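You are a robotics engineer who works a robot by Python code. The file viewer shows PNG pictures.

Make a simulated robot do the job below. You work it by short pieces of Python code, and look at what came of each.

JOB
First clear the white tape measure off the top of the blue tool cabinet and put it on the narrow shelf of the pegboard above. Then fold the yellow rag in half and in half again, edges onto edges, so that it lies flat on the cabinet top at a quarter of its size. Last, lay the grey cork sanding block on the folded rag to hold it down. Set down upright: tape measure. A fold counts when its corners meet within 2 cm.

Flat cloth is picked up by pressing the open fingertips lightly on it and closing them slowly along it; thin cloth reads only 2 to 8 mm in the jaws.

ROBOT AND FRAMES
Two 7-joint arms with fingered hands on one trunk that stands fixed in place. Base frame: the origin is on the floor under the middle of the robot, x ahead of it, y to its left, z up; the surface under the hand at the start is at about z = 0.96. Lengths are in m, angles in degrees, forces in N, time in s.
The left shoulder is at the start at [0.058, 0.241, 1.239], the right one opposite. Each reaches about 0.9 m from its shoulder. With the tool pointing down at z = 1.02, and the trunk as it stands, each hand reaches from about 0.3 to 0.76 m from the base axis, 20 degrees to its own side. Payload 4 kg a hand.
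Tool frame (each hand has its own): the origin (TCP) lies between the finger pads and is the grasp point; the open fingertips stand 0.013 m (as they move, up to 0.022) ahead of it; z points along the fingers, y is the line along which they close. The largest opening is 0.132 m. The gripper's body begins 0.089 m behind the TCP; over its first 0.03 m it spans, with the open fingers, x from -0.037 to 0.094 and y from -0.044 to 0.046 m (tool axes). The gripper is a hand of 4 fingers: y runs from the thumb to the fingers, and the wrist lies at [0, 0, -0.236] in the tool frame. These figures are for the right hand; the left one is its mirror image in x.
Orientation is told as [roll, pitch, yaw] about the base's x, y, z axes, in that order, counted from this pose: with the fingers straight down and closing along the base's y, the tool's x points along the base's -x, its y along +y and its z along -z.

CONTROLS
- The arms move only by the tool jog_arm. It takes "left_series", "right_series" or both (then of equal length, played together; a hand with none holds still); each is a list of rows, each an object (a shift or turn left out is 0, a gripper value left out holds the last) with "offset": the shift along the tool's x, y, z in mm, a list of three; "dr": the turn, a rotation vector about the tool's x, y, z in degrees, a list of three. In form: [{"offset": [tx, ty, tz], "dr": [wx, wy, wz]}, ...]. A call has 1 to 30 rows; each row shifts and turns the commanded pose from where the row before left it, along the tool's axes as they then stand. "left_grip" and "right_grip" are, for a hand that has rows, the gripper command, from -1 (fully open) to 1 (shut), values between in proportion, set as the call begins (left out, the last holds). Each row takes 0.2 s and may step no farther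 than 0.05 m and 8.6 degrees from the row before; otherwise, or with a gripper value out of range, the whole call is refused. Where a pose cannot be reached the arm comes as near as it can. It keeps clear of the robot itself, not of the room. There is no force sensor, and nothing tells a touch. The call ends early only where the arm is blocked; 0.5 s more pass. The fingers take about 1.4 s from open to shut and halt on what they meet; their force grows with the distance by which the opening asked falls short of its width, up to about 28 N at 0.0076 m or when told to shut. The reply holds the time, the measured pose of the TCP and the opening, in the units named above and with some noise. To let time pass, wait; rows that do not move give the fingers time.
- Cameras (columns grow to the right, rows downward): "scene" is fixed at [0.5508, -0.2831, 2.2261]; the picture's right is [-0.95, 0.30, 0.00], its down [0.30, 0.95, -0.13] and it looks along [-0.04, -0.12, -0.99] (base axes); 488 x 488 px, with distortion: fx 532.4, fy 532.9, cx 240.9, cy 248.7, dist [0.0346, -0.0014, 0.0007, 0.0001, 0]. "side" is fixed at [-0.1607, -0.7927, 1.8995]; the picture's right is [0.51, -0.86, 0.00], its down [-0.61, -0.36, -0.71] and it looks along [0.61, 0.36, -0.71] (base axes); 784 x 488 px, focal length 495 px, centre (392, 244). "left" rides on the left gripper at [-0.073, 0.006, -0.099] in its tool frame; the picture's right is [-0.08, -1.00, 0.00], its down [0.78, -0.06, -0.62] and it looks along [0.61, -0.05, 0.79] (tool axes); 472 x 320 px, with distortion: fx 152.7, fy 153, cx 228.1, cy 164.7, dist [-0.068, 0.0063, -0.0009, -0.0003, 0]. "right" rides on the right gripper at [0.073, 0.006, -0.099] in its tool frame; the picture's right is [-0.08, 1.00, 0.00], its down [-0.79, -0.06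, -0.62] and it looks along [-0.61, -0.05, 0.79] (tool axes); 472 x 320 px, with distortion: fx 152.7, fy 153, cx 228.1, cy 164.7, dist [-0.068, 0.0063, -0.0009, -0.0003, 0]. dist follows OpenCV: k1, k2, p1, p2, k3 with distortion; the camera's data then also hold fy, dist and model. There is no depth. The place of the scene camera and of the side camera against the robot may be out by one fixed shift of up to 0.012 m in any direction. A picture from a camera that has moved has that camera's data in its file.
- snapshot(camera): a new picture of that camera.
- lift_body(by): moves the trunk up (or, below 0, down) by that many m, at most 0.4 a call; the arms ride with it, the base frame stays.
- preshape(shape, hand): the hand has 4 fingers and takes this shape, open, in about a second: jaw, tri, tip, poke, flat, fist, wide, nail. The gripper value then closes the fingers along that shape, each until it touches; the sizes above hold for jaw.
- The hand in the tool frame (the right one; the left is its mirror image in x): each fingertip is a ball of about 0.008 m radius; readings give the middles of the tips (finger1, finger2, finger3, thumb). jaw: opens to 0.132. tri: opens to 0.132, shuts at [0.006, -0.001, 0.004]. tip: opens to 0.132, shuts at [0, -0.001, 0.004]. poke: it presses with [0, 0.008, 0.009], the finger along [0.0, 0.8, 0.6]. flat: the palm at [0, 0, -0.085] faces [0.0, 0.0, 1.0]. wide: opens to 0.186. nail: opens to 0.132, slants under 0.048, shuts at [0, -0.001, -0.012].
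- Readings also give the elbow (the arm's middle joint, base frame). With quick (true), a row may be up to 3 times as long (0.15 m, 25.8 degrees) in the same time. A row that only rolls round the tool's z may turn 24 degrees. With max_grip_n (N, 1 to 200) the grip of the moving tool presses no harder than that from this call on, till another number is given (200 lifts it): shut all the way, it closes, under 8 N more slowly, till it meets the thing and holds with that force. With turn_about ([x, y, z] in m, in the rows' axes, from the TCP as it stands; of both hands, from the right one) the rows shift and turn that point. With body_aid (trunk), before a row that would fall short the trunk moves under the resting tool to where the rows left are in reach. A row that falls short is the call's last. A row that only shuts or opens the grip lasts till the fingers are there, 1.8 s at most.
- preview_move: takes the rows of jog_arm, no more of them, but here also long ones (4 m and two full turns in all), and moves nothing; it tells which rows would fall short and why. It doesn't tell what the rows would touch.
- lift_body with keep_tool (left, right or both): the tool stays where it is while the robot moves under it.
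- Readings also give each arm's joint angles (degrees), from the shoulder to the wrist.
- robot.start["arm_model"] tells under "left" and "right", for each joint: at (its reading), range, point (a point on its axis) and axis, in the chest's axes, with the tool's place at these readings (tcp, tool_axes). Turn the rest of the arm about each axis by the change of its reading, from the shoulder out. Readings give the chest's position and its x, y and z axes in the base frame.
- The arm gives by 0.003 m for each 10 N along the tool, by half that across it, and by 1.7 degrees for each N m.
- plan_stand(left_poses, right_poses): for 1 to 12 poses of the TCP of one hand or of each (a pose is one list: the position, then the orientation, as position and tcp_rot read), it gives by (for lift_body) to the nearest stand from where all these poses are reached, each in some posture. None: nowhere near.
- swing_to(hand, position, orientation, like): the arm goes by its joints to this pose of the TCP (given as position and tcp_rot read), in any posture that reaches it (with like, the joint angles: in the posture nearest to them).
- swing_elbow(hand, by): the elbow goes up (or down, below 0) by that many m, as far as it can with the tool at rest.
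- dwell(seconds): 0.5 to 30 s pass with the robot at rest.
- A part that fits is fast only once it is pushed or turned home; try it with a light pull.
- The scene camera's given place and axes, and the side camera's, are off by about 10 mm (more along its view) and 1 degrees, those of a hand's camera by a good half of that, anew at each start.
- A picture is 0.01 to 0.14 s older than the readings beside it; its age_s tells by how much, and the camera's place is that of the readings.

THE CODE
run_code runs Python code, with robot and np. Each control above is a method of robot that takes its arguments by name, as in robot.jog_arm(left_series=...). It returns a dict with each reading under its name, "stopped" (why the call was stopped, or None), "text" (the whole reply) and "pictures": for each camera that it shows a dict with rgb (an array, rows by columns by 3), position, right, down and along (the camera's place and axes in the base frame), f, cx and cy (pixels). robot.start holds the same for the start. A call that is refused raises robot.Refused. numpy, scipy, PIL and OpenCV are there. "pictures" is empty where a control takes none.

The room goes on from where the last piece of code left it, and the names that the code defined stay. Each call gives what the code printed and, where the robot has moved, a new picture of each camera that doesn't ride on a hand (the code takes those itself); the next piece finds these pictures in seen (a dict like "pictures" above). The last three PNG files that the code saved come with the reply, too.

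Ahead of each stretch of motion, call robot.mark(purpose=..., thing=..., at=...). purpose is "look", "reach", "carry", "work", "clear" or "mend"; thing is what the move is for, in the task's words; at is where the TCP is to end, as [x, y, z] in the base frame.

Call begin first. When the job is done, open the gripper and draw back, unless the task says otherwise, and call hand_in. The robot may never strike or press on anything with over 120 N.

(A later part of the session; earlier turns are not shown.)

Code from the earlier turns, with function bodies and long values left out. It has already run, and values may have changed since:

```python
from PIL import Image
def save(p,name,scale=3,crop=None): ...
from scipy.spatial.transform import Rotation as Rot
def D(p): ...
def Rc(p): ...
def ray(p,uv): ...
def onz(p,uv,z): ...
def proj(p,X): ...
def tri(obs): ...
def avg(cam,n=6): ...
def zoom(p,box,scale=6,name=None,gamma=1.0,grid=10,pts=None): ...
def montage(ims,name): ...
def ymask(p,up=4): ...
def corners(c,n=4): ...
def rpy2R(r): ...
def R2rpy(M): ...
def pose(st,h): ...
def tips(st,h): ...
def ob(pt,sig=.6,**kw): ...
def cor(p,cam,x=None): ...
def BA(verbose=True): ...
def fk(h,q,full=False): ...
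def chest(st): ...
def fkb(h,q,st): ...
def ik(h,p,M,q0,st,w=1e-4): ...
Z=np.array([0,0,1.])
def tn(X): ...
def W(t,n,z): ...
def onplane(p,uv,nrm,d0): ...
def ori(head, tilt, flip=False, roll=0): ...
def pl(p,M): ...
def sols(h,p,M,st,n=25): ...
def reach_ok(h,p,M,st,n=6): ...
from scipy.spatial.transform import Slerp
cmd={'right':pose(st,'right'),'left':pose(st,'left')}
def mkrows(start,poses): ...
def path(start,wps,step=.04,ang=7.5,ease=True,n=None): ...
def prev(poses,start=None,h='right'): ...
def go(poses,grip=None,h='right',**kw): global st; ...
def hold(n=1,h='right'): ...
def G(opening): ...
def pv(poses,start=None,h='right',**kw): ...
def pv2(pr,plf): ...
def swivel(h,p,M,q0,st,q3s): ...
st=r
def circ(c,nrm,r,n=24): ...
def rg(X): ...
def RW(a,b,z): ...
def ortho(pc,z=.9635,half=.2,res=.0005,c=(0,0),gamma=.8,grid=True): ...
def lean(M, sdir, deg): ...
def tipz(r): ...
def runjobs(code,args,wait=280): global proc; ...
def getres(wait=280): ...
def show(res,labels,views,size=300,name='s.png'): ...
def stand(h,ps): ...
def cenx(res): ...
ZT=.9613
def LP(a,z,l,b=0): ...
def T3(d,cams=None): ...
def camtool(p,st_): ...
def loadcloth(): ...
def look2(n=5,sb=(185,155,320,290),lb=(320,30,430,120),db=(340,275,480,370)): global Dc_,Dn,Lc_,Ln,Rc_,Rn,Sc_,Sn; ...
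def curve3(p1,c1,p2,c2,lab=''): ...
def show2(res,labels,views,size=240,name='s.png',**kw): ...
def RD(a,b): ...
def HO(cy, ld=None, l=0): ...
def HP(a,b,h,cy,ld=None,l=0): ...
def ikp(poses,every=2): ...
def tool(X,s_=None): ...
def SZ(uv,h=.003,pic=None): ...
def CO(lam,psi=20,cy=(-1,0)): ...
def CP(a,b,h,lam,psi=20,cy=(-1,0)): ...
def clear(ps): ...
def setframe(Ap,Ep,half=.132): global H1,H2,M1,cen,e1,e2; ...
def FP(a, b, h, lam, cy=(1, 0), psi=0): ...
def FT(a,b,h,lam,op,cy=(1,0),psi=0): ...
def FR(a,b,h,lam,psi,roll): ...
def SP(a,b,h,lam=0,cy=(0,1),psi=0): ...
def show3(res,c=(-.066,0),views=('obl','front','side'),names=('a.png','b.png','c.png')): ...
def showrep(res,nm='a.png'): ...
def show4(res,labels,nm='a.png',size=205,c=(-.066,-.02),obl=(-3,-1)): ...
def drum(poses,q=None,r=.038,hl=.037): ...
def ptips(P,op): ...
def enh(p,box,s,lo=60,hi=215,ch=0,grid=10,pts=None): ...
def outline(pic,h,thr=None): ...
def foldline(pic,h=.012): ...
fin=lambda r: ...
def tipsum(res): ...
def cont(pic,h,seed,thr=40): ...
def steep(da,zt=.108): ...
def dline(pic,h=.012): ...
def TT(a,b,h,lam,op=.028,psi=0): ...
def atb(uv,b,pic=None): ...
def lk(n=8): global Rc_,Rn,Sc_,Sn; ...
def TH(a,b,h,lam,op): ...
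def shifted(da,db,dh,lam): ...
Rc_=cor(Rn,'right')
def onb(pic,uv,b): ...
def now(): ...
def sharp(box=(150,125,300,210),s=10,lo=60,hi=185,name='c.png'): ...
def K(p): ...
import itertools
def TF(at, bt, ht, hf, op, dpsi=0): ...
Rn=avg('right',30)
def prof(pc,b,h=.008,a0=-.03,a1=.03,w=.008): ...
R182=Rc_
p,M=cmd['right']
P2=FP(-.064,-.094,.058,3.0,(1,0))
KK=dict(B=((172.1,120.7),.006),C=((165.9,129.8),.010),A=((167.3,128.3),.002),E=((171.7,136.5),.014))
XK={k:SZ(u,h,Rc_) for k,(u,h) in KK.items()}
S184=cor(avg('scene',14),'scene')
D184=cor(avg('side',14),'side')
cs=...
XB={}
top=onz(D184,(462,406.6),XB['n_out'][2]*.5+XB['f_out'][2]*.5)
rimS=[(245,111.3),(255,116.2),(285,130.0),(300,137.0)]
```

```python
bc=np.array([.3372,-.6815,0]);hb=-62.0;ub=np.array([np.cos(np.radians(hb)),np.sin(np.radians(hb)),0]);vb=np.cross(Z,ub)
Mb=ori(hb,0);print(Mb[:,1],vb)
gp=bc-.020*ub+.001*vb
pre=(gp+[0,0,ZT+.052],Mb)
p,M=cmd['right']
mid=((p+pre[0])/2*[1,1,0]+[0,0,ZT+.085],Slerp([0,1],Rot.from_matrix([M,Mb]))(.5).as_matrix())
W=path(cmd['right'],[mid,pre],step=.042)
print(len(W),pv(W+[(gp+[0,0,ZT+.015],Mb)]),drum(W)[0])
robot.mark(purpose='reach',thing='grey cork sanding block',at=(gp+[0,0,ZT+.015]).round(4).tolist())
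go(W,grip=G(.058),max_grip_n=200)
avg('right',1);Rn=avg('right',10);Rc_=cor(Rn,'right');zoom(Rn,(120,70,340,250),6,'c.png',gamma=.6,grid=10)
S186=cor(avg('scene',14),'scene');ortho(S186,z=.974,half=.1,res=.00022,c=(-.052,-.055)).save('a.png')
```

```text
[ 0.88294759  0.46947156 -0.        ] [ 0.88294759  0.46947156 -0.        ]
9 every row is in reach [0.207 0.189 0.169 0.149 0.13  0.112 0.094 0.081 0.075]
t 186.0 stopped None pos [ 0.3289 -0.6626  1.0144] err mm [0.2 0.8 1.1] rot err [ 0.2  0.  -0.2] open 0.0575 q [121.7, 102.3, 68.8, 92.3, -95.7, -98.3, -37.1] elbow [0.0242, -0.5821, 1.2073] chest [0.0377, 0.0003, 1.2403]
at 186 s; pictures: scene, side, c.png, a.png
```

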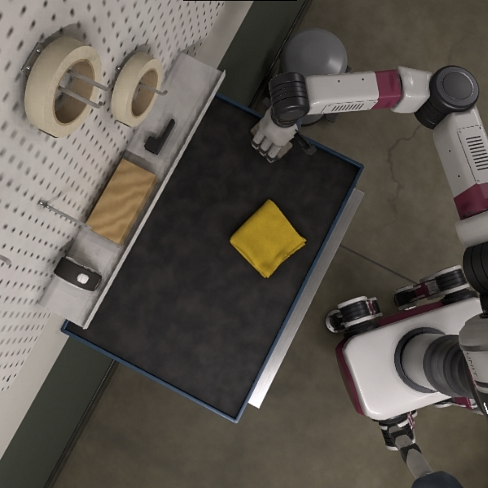

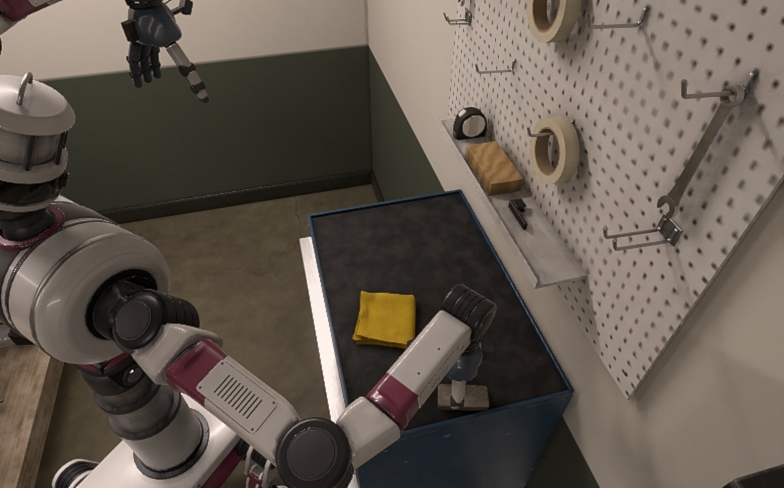

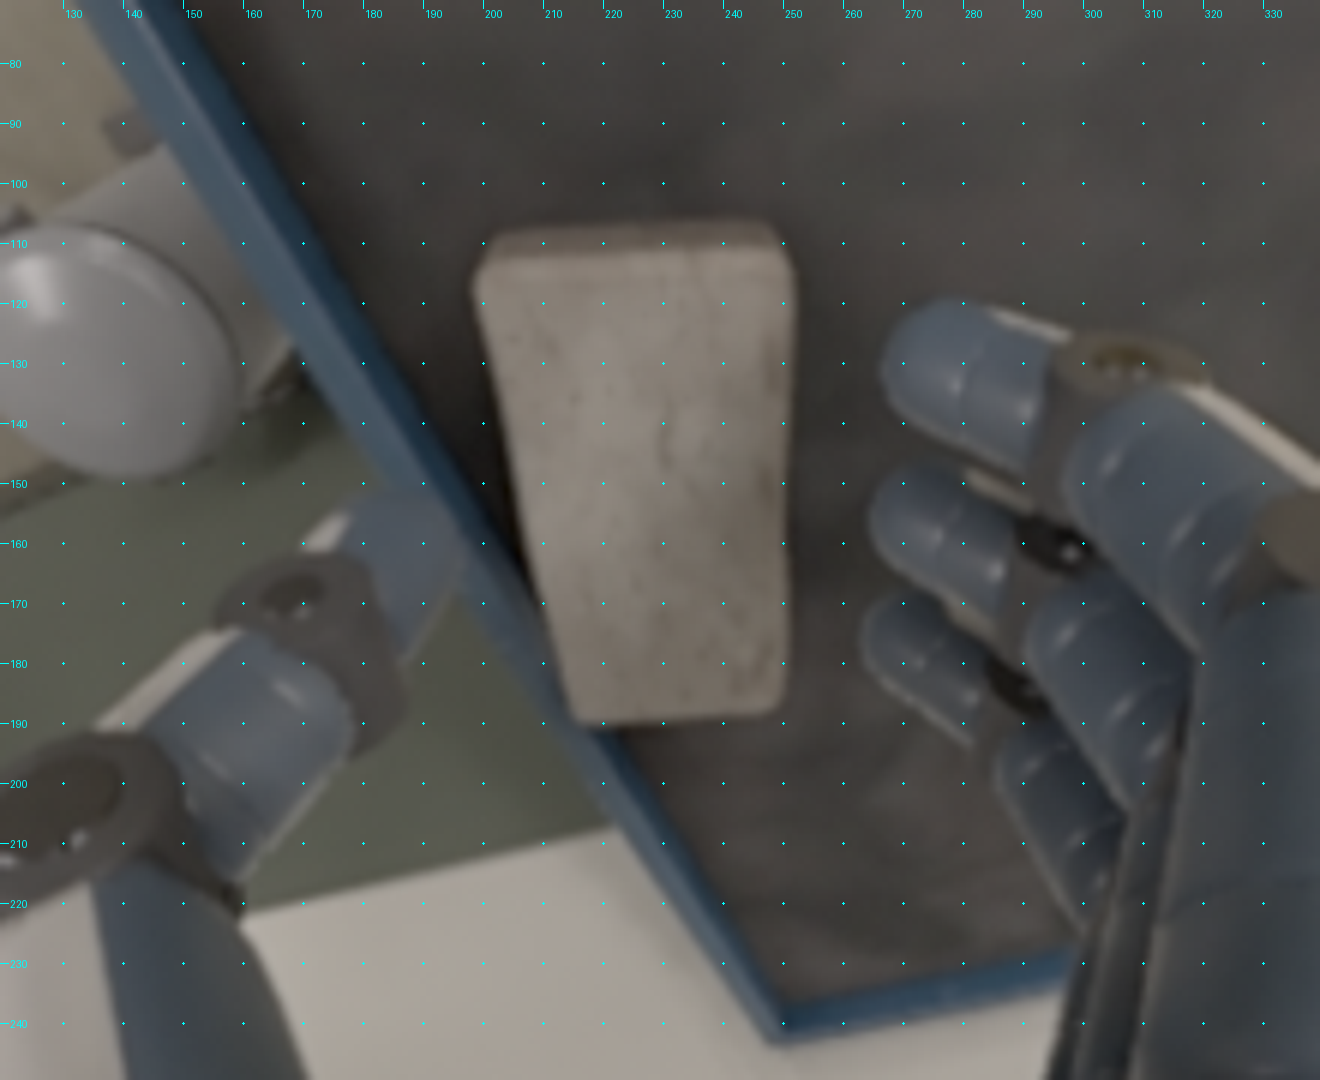

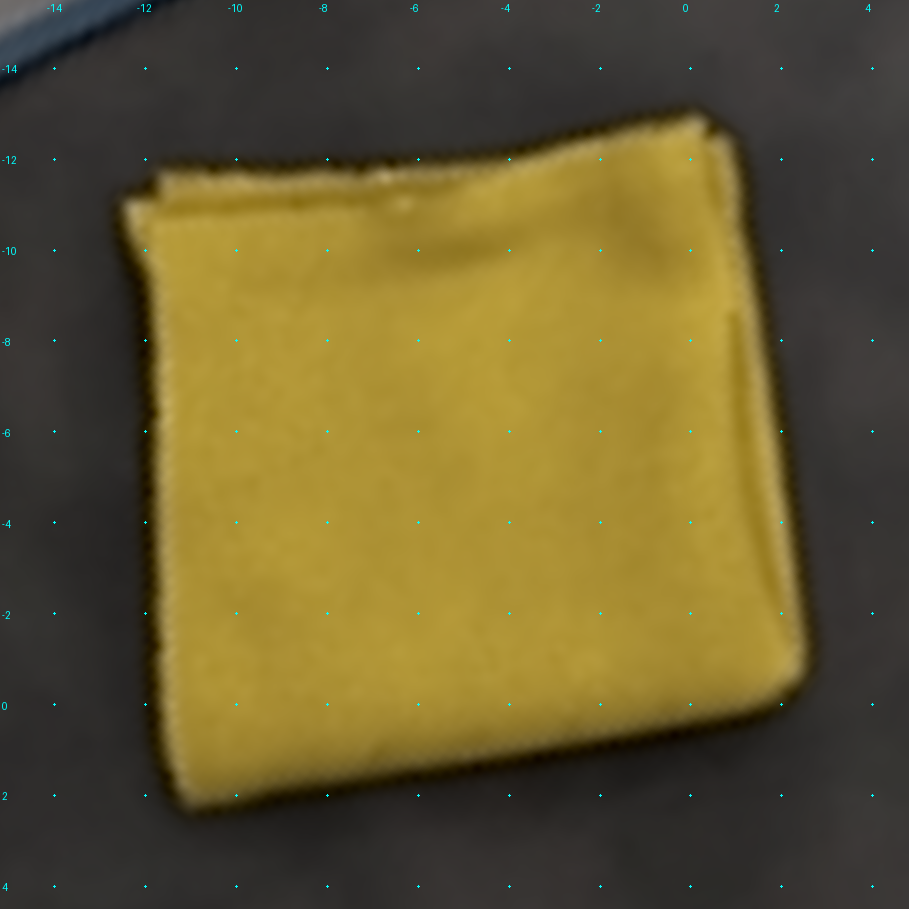

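```python
def bf(X): d=np.asarray(X)-bc;return np.array([d@ub,d@vb,d[2]-ZT]).round(4)
Rb=Rc_
for h in (.013,.015,.017):
    print(h,[bf(onz(Rb,u,ZT+h))[:2].tolist() for u in [(198.3,118),(205,151),(214,186),(252.2,118),(250.7,151),(250.2,184),(225,111.7),(232,189.7)]])
print('near bottom edge',bf(onz(Rb,(225,106.8),ZT)))
print('rim inner top',[bf(onz(Rb,u,ZT+.007))[:2].tolist() for u in [(141,70),(160,101),(180,132),(200,161),(230,208)]])
print('rim inner foot',[bf(onz(Rb,u,ZT))[:2].tolist() for u in [(149,70),(167,100),(186,130),(204,158)]])
r=robot.preview_move(right_series=[{"offset":[0,0,0],"dr":[0,0,0]}]);T=np.array(r['right fingertips at the last pose, as now bent (base frame)'])
print([bf(t).tolist() for t in T]);print('tips in picture',proj(Rb,T).round(1).tolist())
enh(Rn,(150,95,300,200),10,lo=10,hi=130,ch=2).save('c.png')
```

```text
0.013 [[-0.0446, -0.0276], [-0.0078, -0.0274], [0.0463, -0.0248], [-0.0406, 0.0229], [-0.0038, 0.0219], [0.0466, 0.0221], [-0.0485, -0.0021], [0.0553, -0.0019]]
0.015 [[-0.0454, -0.0272], [-0.009, -0.027], [0.0443, -0.0244], [-0.0414, 0.0226], [-0.0051, 0.0217], [0.0446, 0.0218], [-0.0492, -0.002], [0.0531, -0.0019]]
0.017 [[-0.0461, -0.0267], [-0.0103, -0.0265], [0.0423, -0.024], [-0.0422, 0.0224], [-0.0064, 0.0214], [0.0426, 0.0215], [-0.0498, -0.0019], [0.0509, -0.0018]]
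near bottom edge [-0.049  -0.0022  0.    ]
rim inner top [[-0.0884, -0.0694], [-0.0618, -0.0614], [-0.0293, -0.0508], [0.0094, -0.037], [0.103, -0.0078]]
rim inner foot [[-0.0872, -0.0657], [-0.0604, -0.0574], [-0.0279, -0.0463], [0.0103, -0.0332]]
[[-0.0439, 0.0378, 0.0477], [-0.0202, 0.0377, 0.0477], [0.0027, 0.038, 0.0477], [-0.0203, -0.037, 0.0497]]
tips in picture [[278.4, 129.6], [274.8, 155.8], [272.4, 176.0], [186.4, 162.9]]
at 186 s; pictures: scene, side, c.png
```

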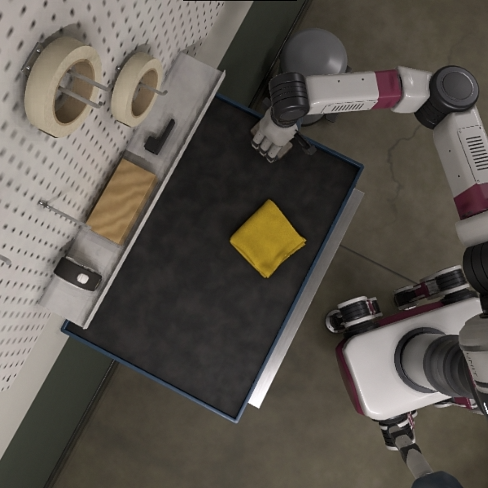

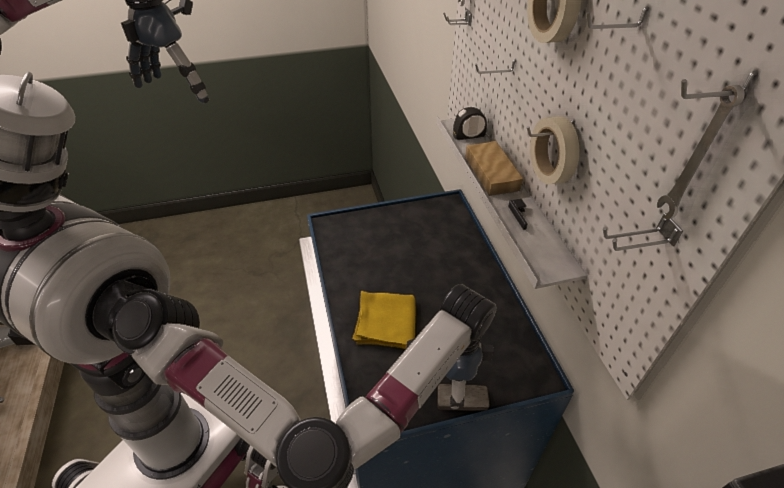

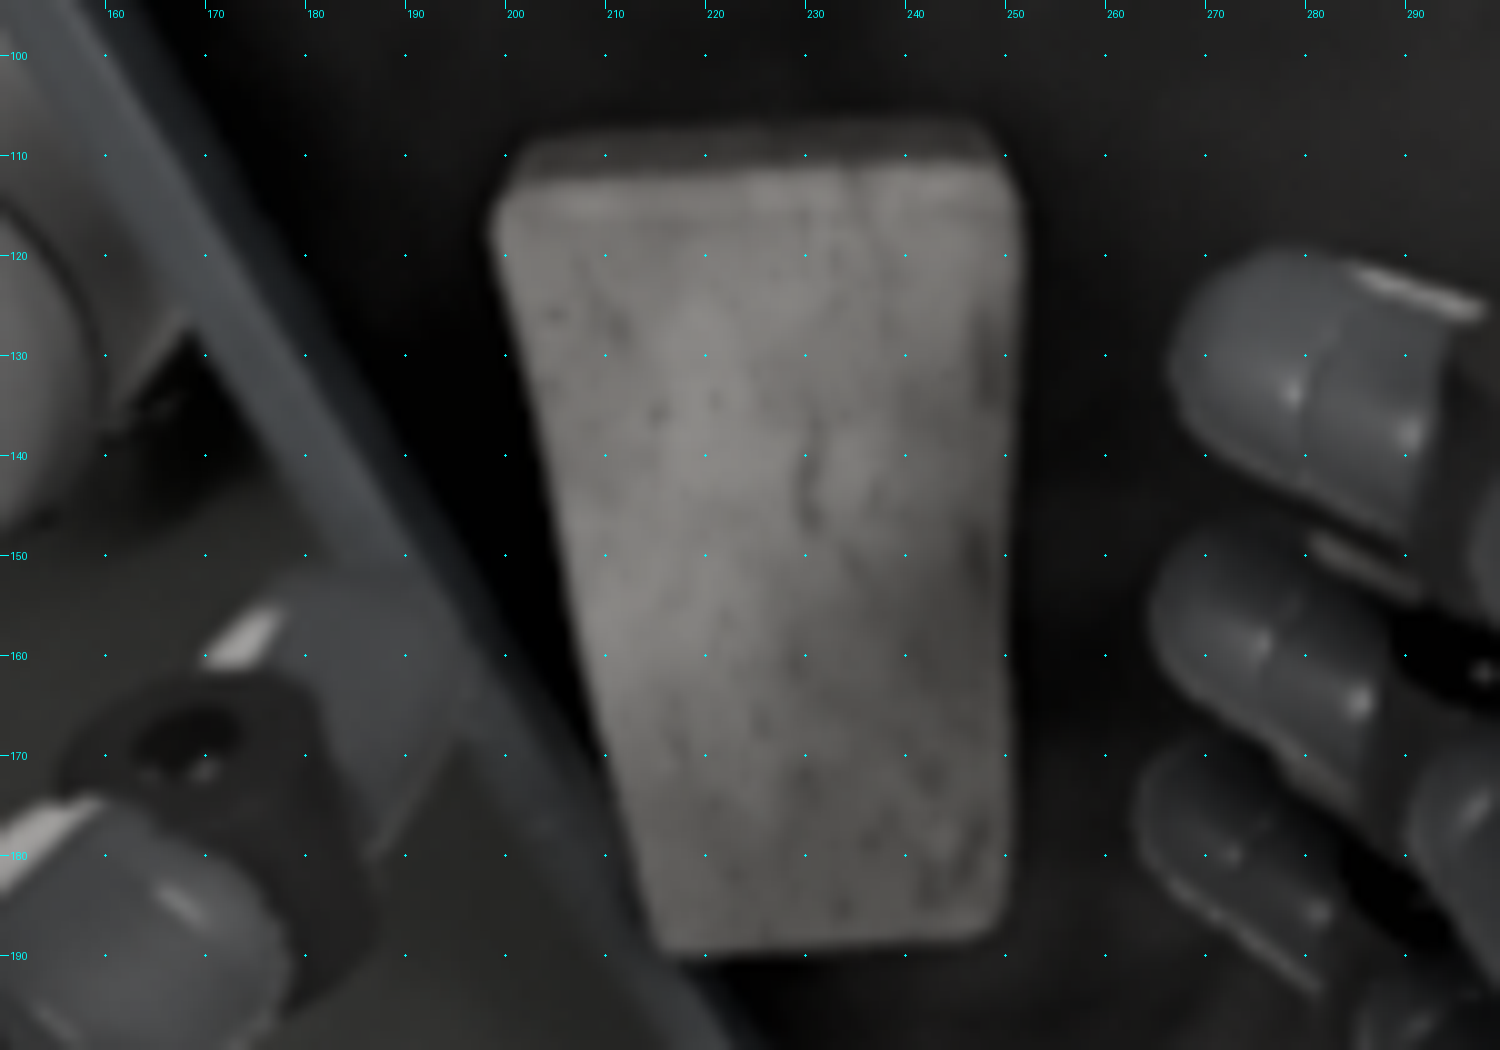

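```python
def BP(u,v,h): return (bc+u*ub+v*vb+[0,0,ZT+h],Mb)
P1=BP(-.021,-.0005,.028);P2=BP(-.021,.0018,.0150)
robot.mark(purpose='reach',thing='grey cork sanding block',at=P2[0].round(4).tolist())
go(path(cmd['right'],[P1,P2],n=5))
def tb():
    r=robot.preview_move(right_series=[{"offset":[0,0,0],"dr":[0,0,0]}]);T=np.array(r['right fingertips at the last pose, as now bent (base frame)']);print([bf(t).tolist() for t in T]);return T
T=tb()
avg('right',1);Rn=avg('right',8);Rc_=cor(Rn,'right');enh(Rn,(150,105,310,220),9,lo=5,hi=130,ch=2).save('c.png')
```

```text
t 187.3 stopped None pos [ 0.3296 -0.6617  0.9782] err mm [0.7 0.4 1.9] rot err [ 0.1  0.  -0.2] open 0.0575 q [119.7, 102.6, 64.3, 92.2, -95.8, -91.9, -37.0] elbow [0.0197, -0.5818, 1.2062] chest [0.0378, 0.0003, 1.2403]
[[-0.0443, 0.0392, 0.0107], [-0.0219, 0.0386, 0.0107], [0.0018, 0.0385, 0.0107], [-0.0211, -0.0366, 0.0127]]
at 187 s; pictures: scene, side, c.png
```

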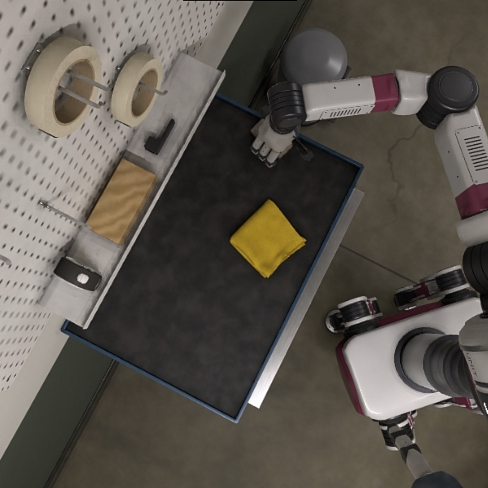

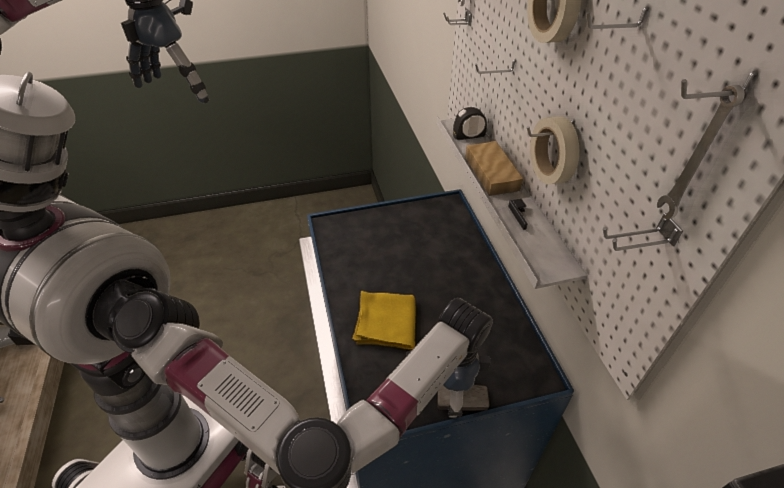

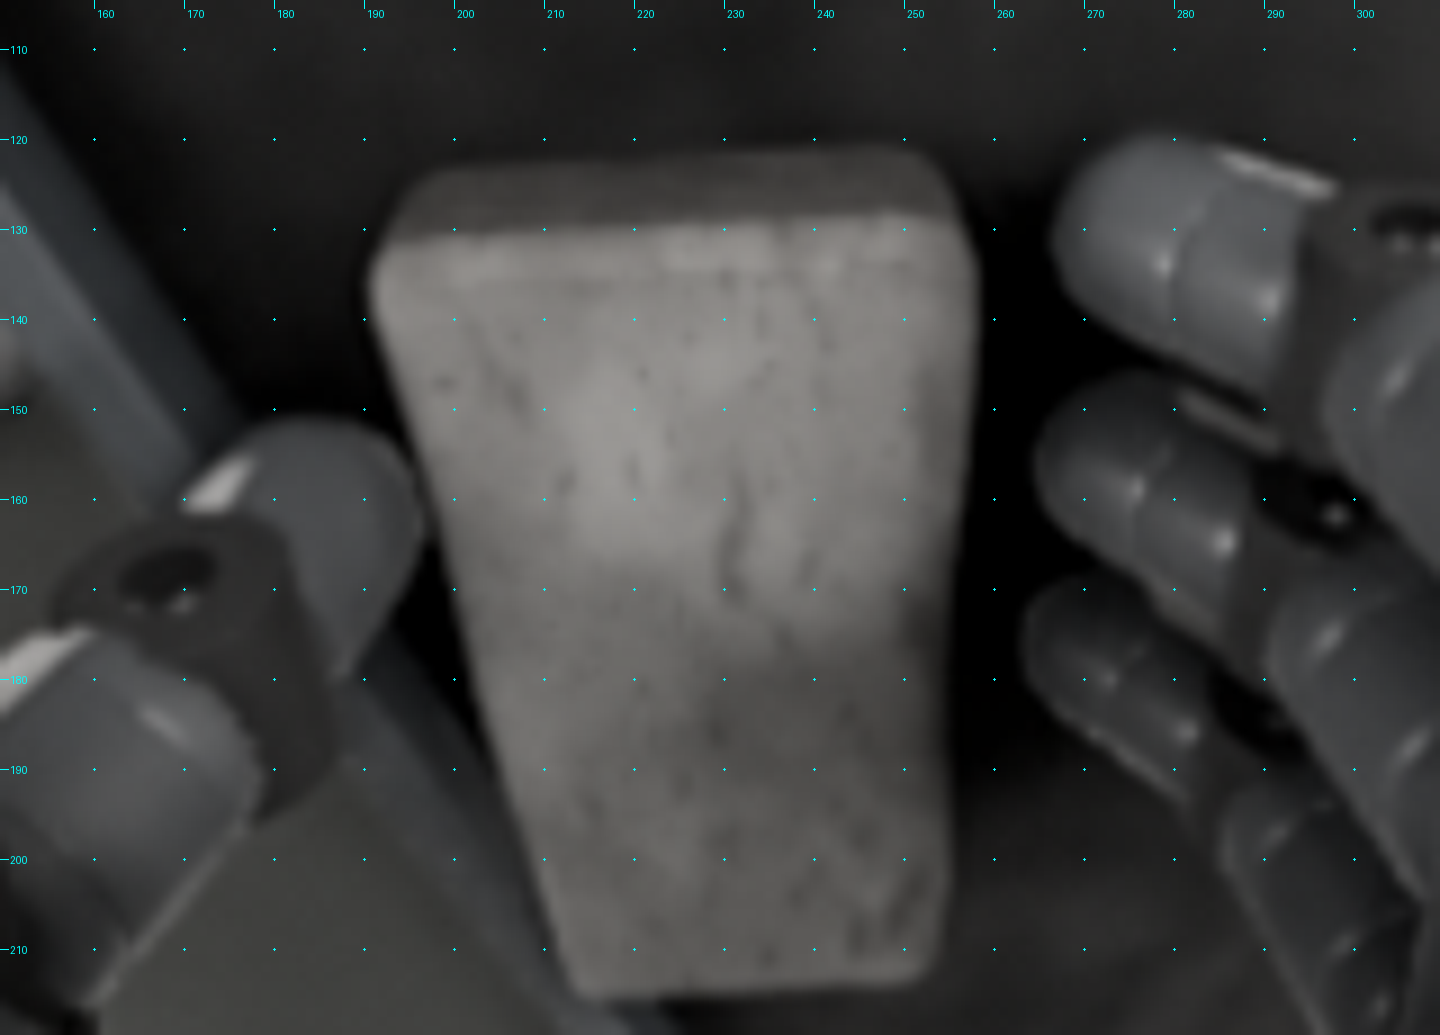

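```python
P3=BP(-.021,.0022,.0137)
go([P3,P3,P3],grip=G(.039))
T=tb()
avg('right',1);Rn=avg('right',8);Rc_=cor(Rn,'right');Rg=Rn;enh(Rn,(150,105,310,220),9,lo=5,hi=130,ch=2).save('c.png')
```

```text
t 188.4 stopped None pos [ 0.3285 -0.6621  0.9756] err mm [-0.8 -0.2  0.6] rot err [ 0.1 -0.  -0.2] open 0.0449 q [119.6, 102.7, 64.1, 92.3, -95.8, -91.6, -36.9] elbow [0.0197, -0.5818, 1.2062] chest [0.0378, 0.0003, 1.2403]
[[-0.0445, 0.0325, 0.0097], [-0.0212, 0.0314, 0.0097], [0.0016, 0.0318, 0.0097], [-0.0214, -0.0285, 0.0117]]
at 188 s; pictures: scene, side, c.png
```

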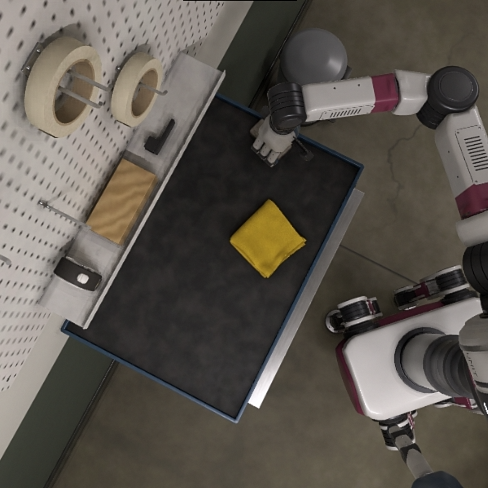

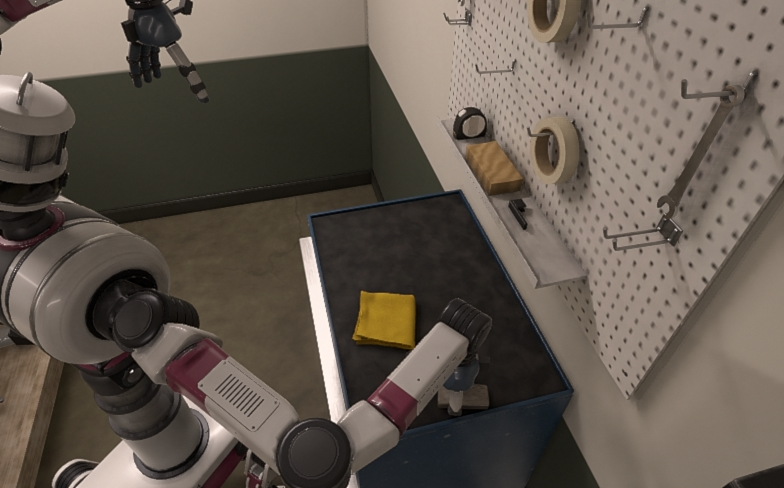

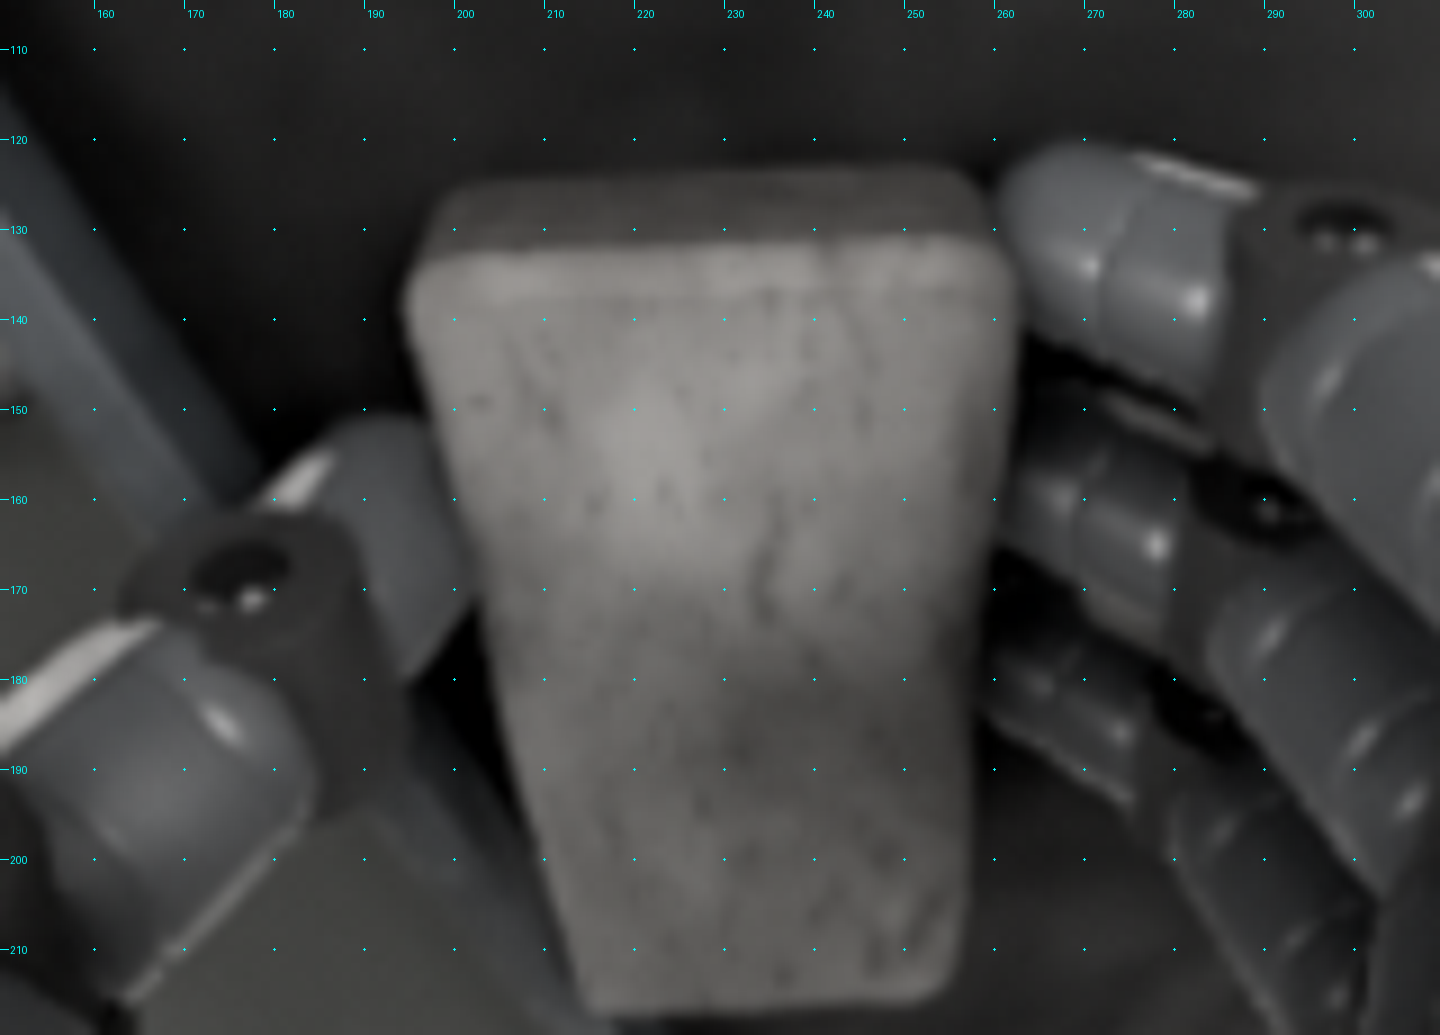

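```python
hp=-67.0;up=np.array([np.cos(np.radians(hp)),np.sin(np.radians(hp)),0]);Mp=ori(hp,0)
tgt=RW(-.050,-.056,ZT)-.022*up
print(tgt)
robot.mark(purpose='carry',thing='grey cork sanding block',at=(tgt+[0,0,.031]).round(4).tolist())
L1=BP(-.021,.0025,.026);L2=BP(-.026,.006,.052)
go(path(cmd['right'],[L1,L2],n=4))
avg('right',1);Rn=avg('right',8);Rc_=cor(Rn,'right');enh(Rn,(150,105,310,220),9,lo=5,hi=130,ch=2).save('c.png')
```

```text
[ 0.4151325  -0.42682601  0.9613    ]
t 189.6 stopped None pos [ 0.3304 -0.6546  1.0146] err mm [0.1 1.1 1.3] rot err [ 0.  -0.1 -0.2] open 0.0444 q [121.3, 102.5, 68.9, 94.0, -95.6, -98.2, -35.5] elbow [0.0224, -0.5799, 1.2097] chest [0.0378, 0.0003, 1.2403]
at 190 s; pictures: scene, side, c.png
```

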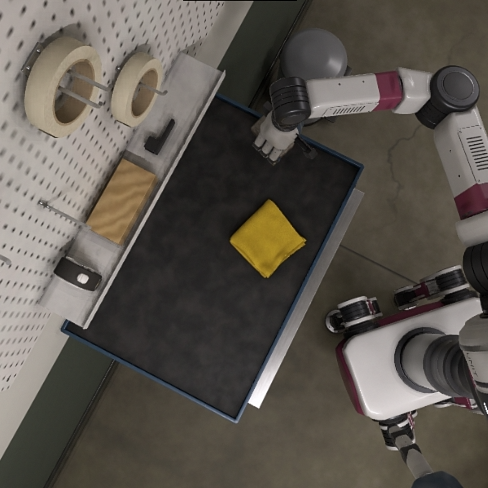

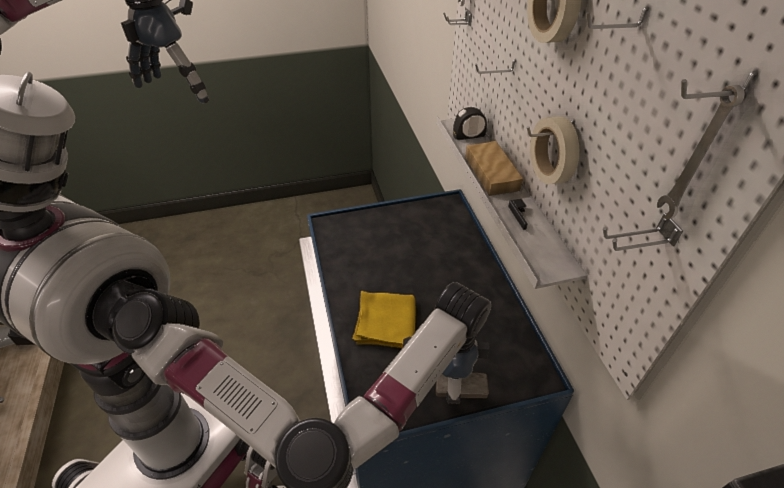

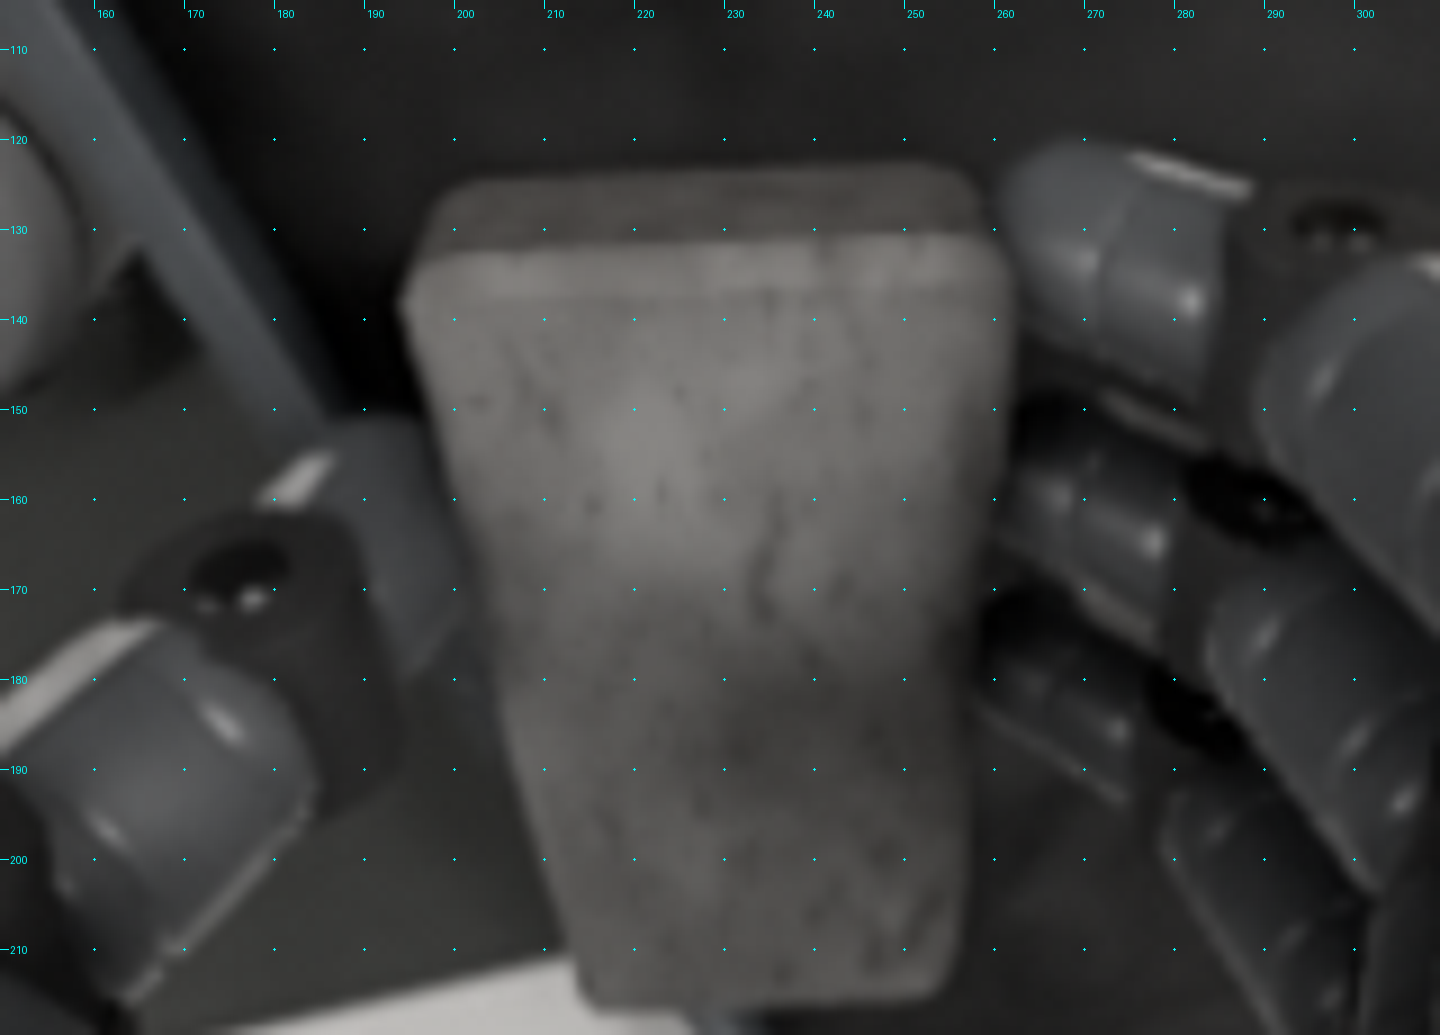

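```python
p,M=cmd['right']
Mm=Slerp([0,1],Rot.from_matrix([M,Mp]))(.5).as_matrix()
w1=((p+tgt)/2*[1,1,0]+[0,0,ZT+.078],Mm)
w2=(tgt+.006*up+[0,0,.058],Mp);w3=(tgt+[0,0,.042],Mp);w4=(tgt+[0,0,.0305],Mp)
W=path(cmd['right'],[w1,w2,w3],step=.036)+[(tgt+[0,0,.035],Mp),w4]
print(len(W),pv(W),drum(W)[0])
go(W)
lk(12);now()
zoom(Rn,(130,90,330,240),7,'c.png',gamma=.8,grid=10)
```

```text
12 every row is in reach [0.085 0.096 0.109 0.122 0.135 0.15  0.164 0.177 0.186 0.19  0.19  0.19 ]
t 192.4 stopped None pos [ 0.4156 -0.4254  0.9929] err mm [0.5 1.4 1.1] rot err [-0.1  0.1 -0.1] open 0.0441 q [116.6, 81.0, 61.7, 116.0, -88.4, -85.1, 11.0] elbow [0.1362, -0.5769, 1.2561] chest [0.039, 0.0002, 1.2359]
tips now [[-0.0239, -0.1033, 0.0257], [-0.0218, -0.0806, 0.0257], [-0.0197, -0.0578, 0.0257], [-0.0825, -0.075, 0.0277]] opening 0.043
at 193 s; pictures: scene, side, a.png, c.png
```

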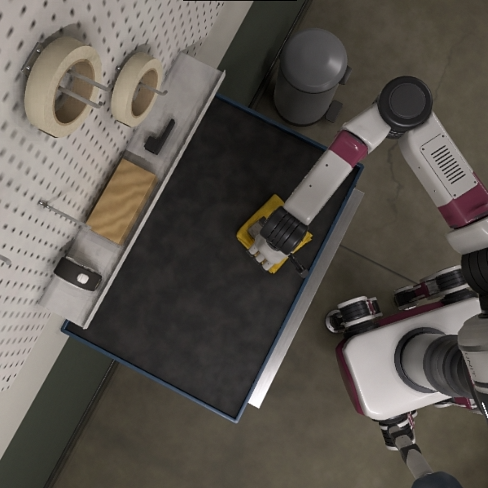

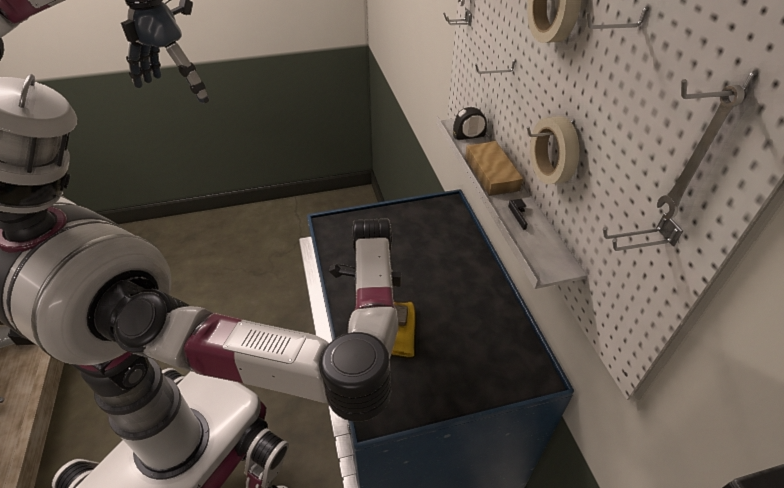

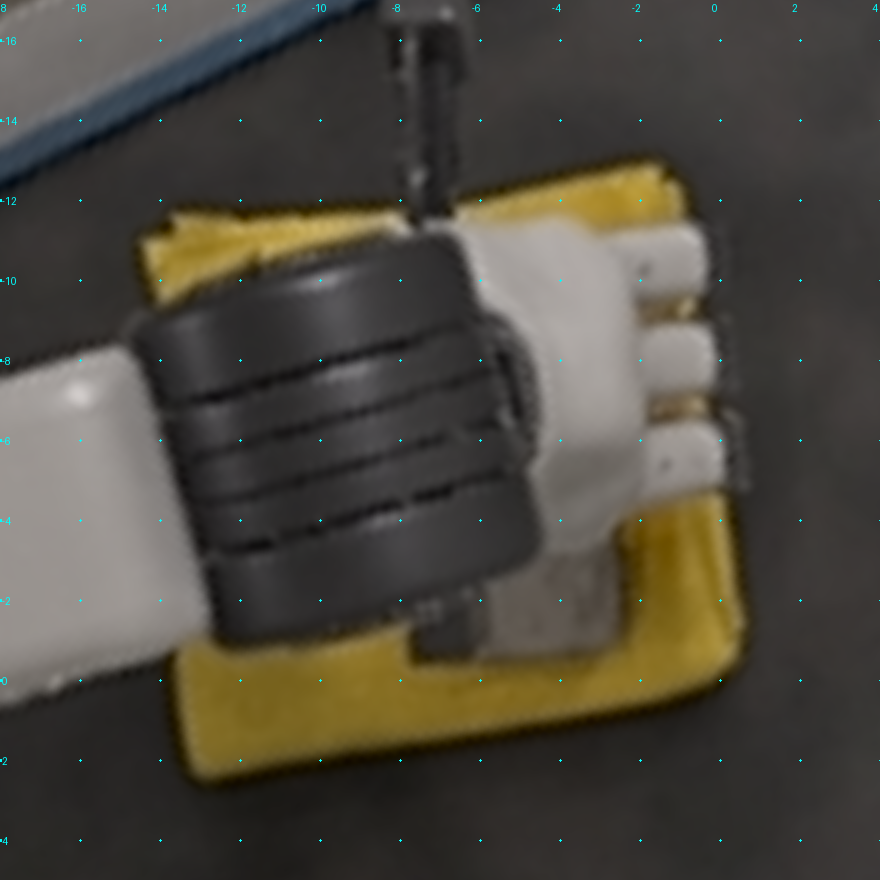

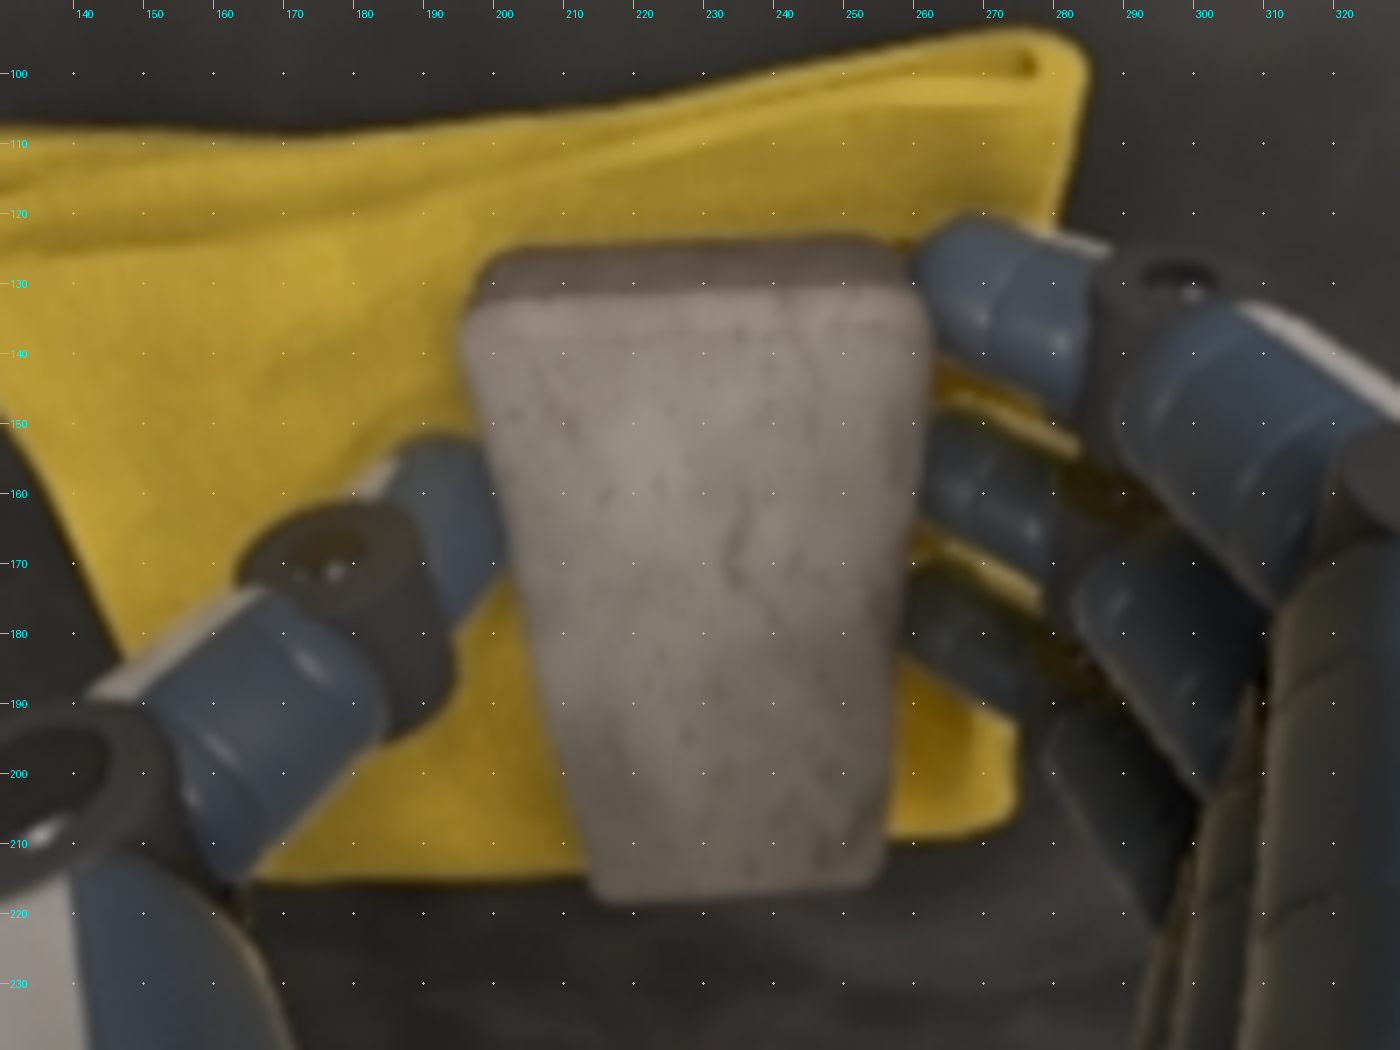

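```python
print(st['text'][:1500])
R193=Rc_
zoom(Rn,(70,80,330,240),6,'c.png',gamma=.8,grid=10)
S193=cor(avg('scene',10),'scene')
d=np.abs(np.asarray(S193['rgb'],float)-np.asarray(S186['rgb'],float)).sum(-1)
Image.fromarray(np.clip(d*4,0,255).astype(np.uint8)).resize((976,976)).save('a.png')
sharp((95,95,160,150),18,name='b.png')
```

```text
t: 192.4
left_position: [0.3893, -0.0004, 1.4428]
left_tcp_rot: [0.0, 0.0, 0.0]
left_opening: 0.1316
left_shape: jaw
left_fingertips: [[-0.0235, 0.0736, 0.005], [-0.0003, 0.0738, 0.0059], [0.0225, 0.074, 0.0051], [-0.0002, -0.0757, 0.0046]]
left_joint angles: [166.7, -4.2, 45.1, 59.4, -8.2, -106.7, 132.3]
left_elbow: [0.1726, 0.1925, 1.5612]
right_position: [0.4156, -0.4254, 0.9929]
right_tcp_rot: [-0.1, -0.1, -67.1]
right_opening: 0.0441
right_shape: jaw
right_fingertips: [[0.0228, 0.0297, 0.0055], [-0.0005, 0.0304, 0.005], [-0.0229, 0.0298, 0.0051], [0.0005, -0.0312, 0.0026]]
right_joint angles: [116.6, 81.0, 61.7, 116.0, -88.4, -85.1, 11.0]
right_elbow: [0.1362, -0.5769, 1.2561]
right joints allow a turn about the tool's z of: [160.0, -180.0]
trunk travel left (down, up): [-0.251, 0.1]
chest position: [0.039, 0.0002, 1.2359]
chest axes: [[0.9995, 0.0, -0.0326], [0.0, 1.0, -0.0002], [0.0326, 0.0002, 0.9995]]
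at 193 s; pictures: c.png, a.png, b.png
```

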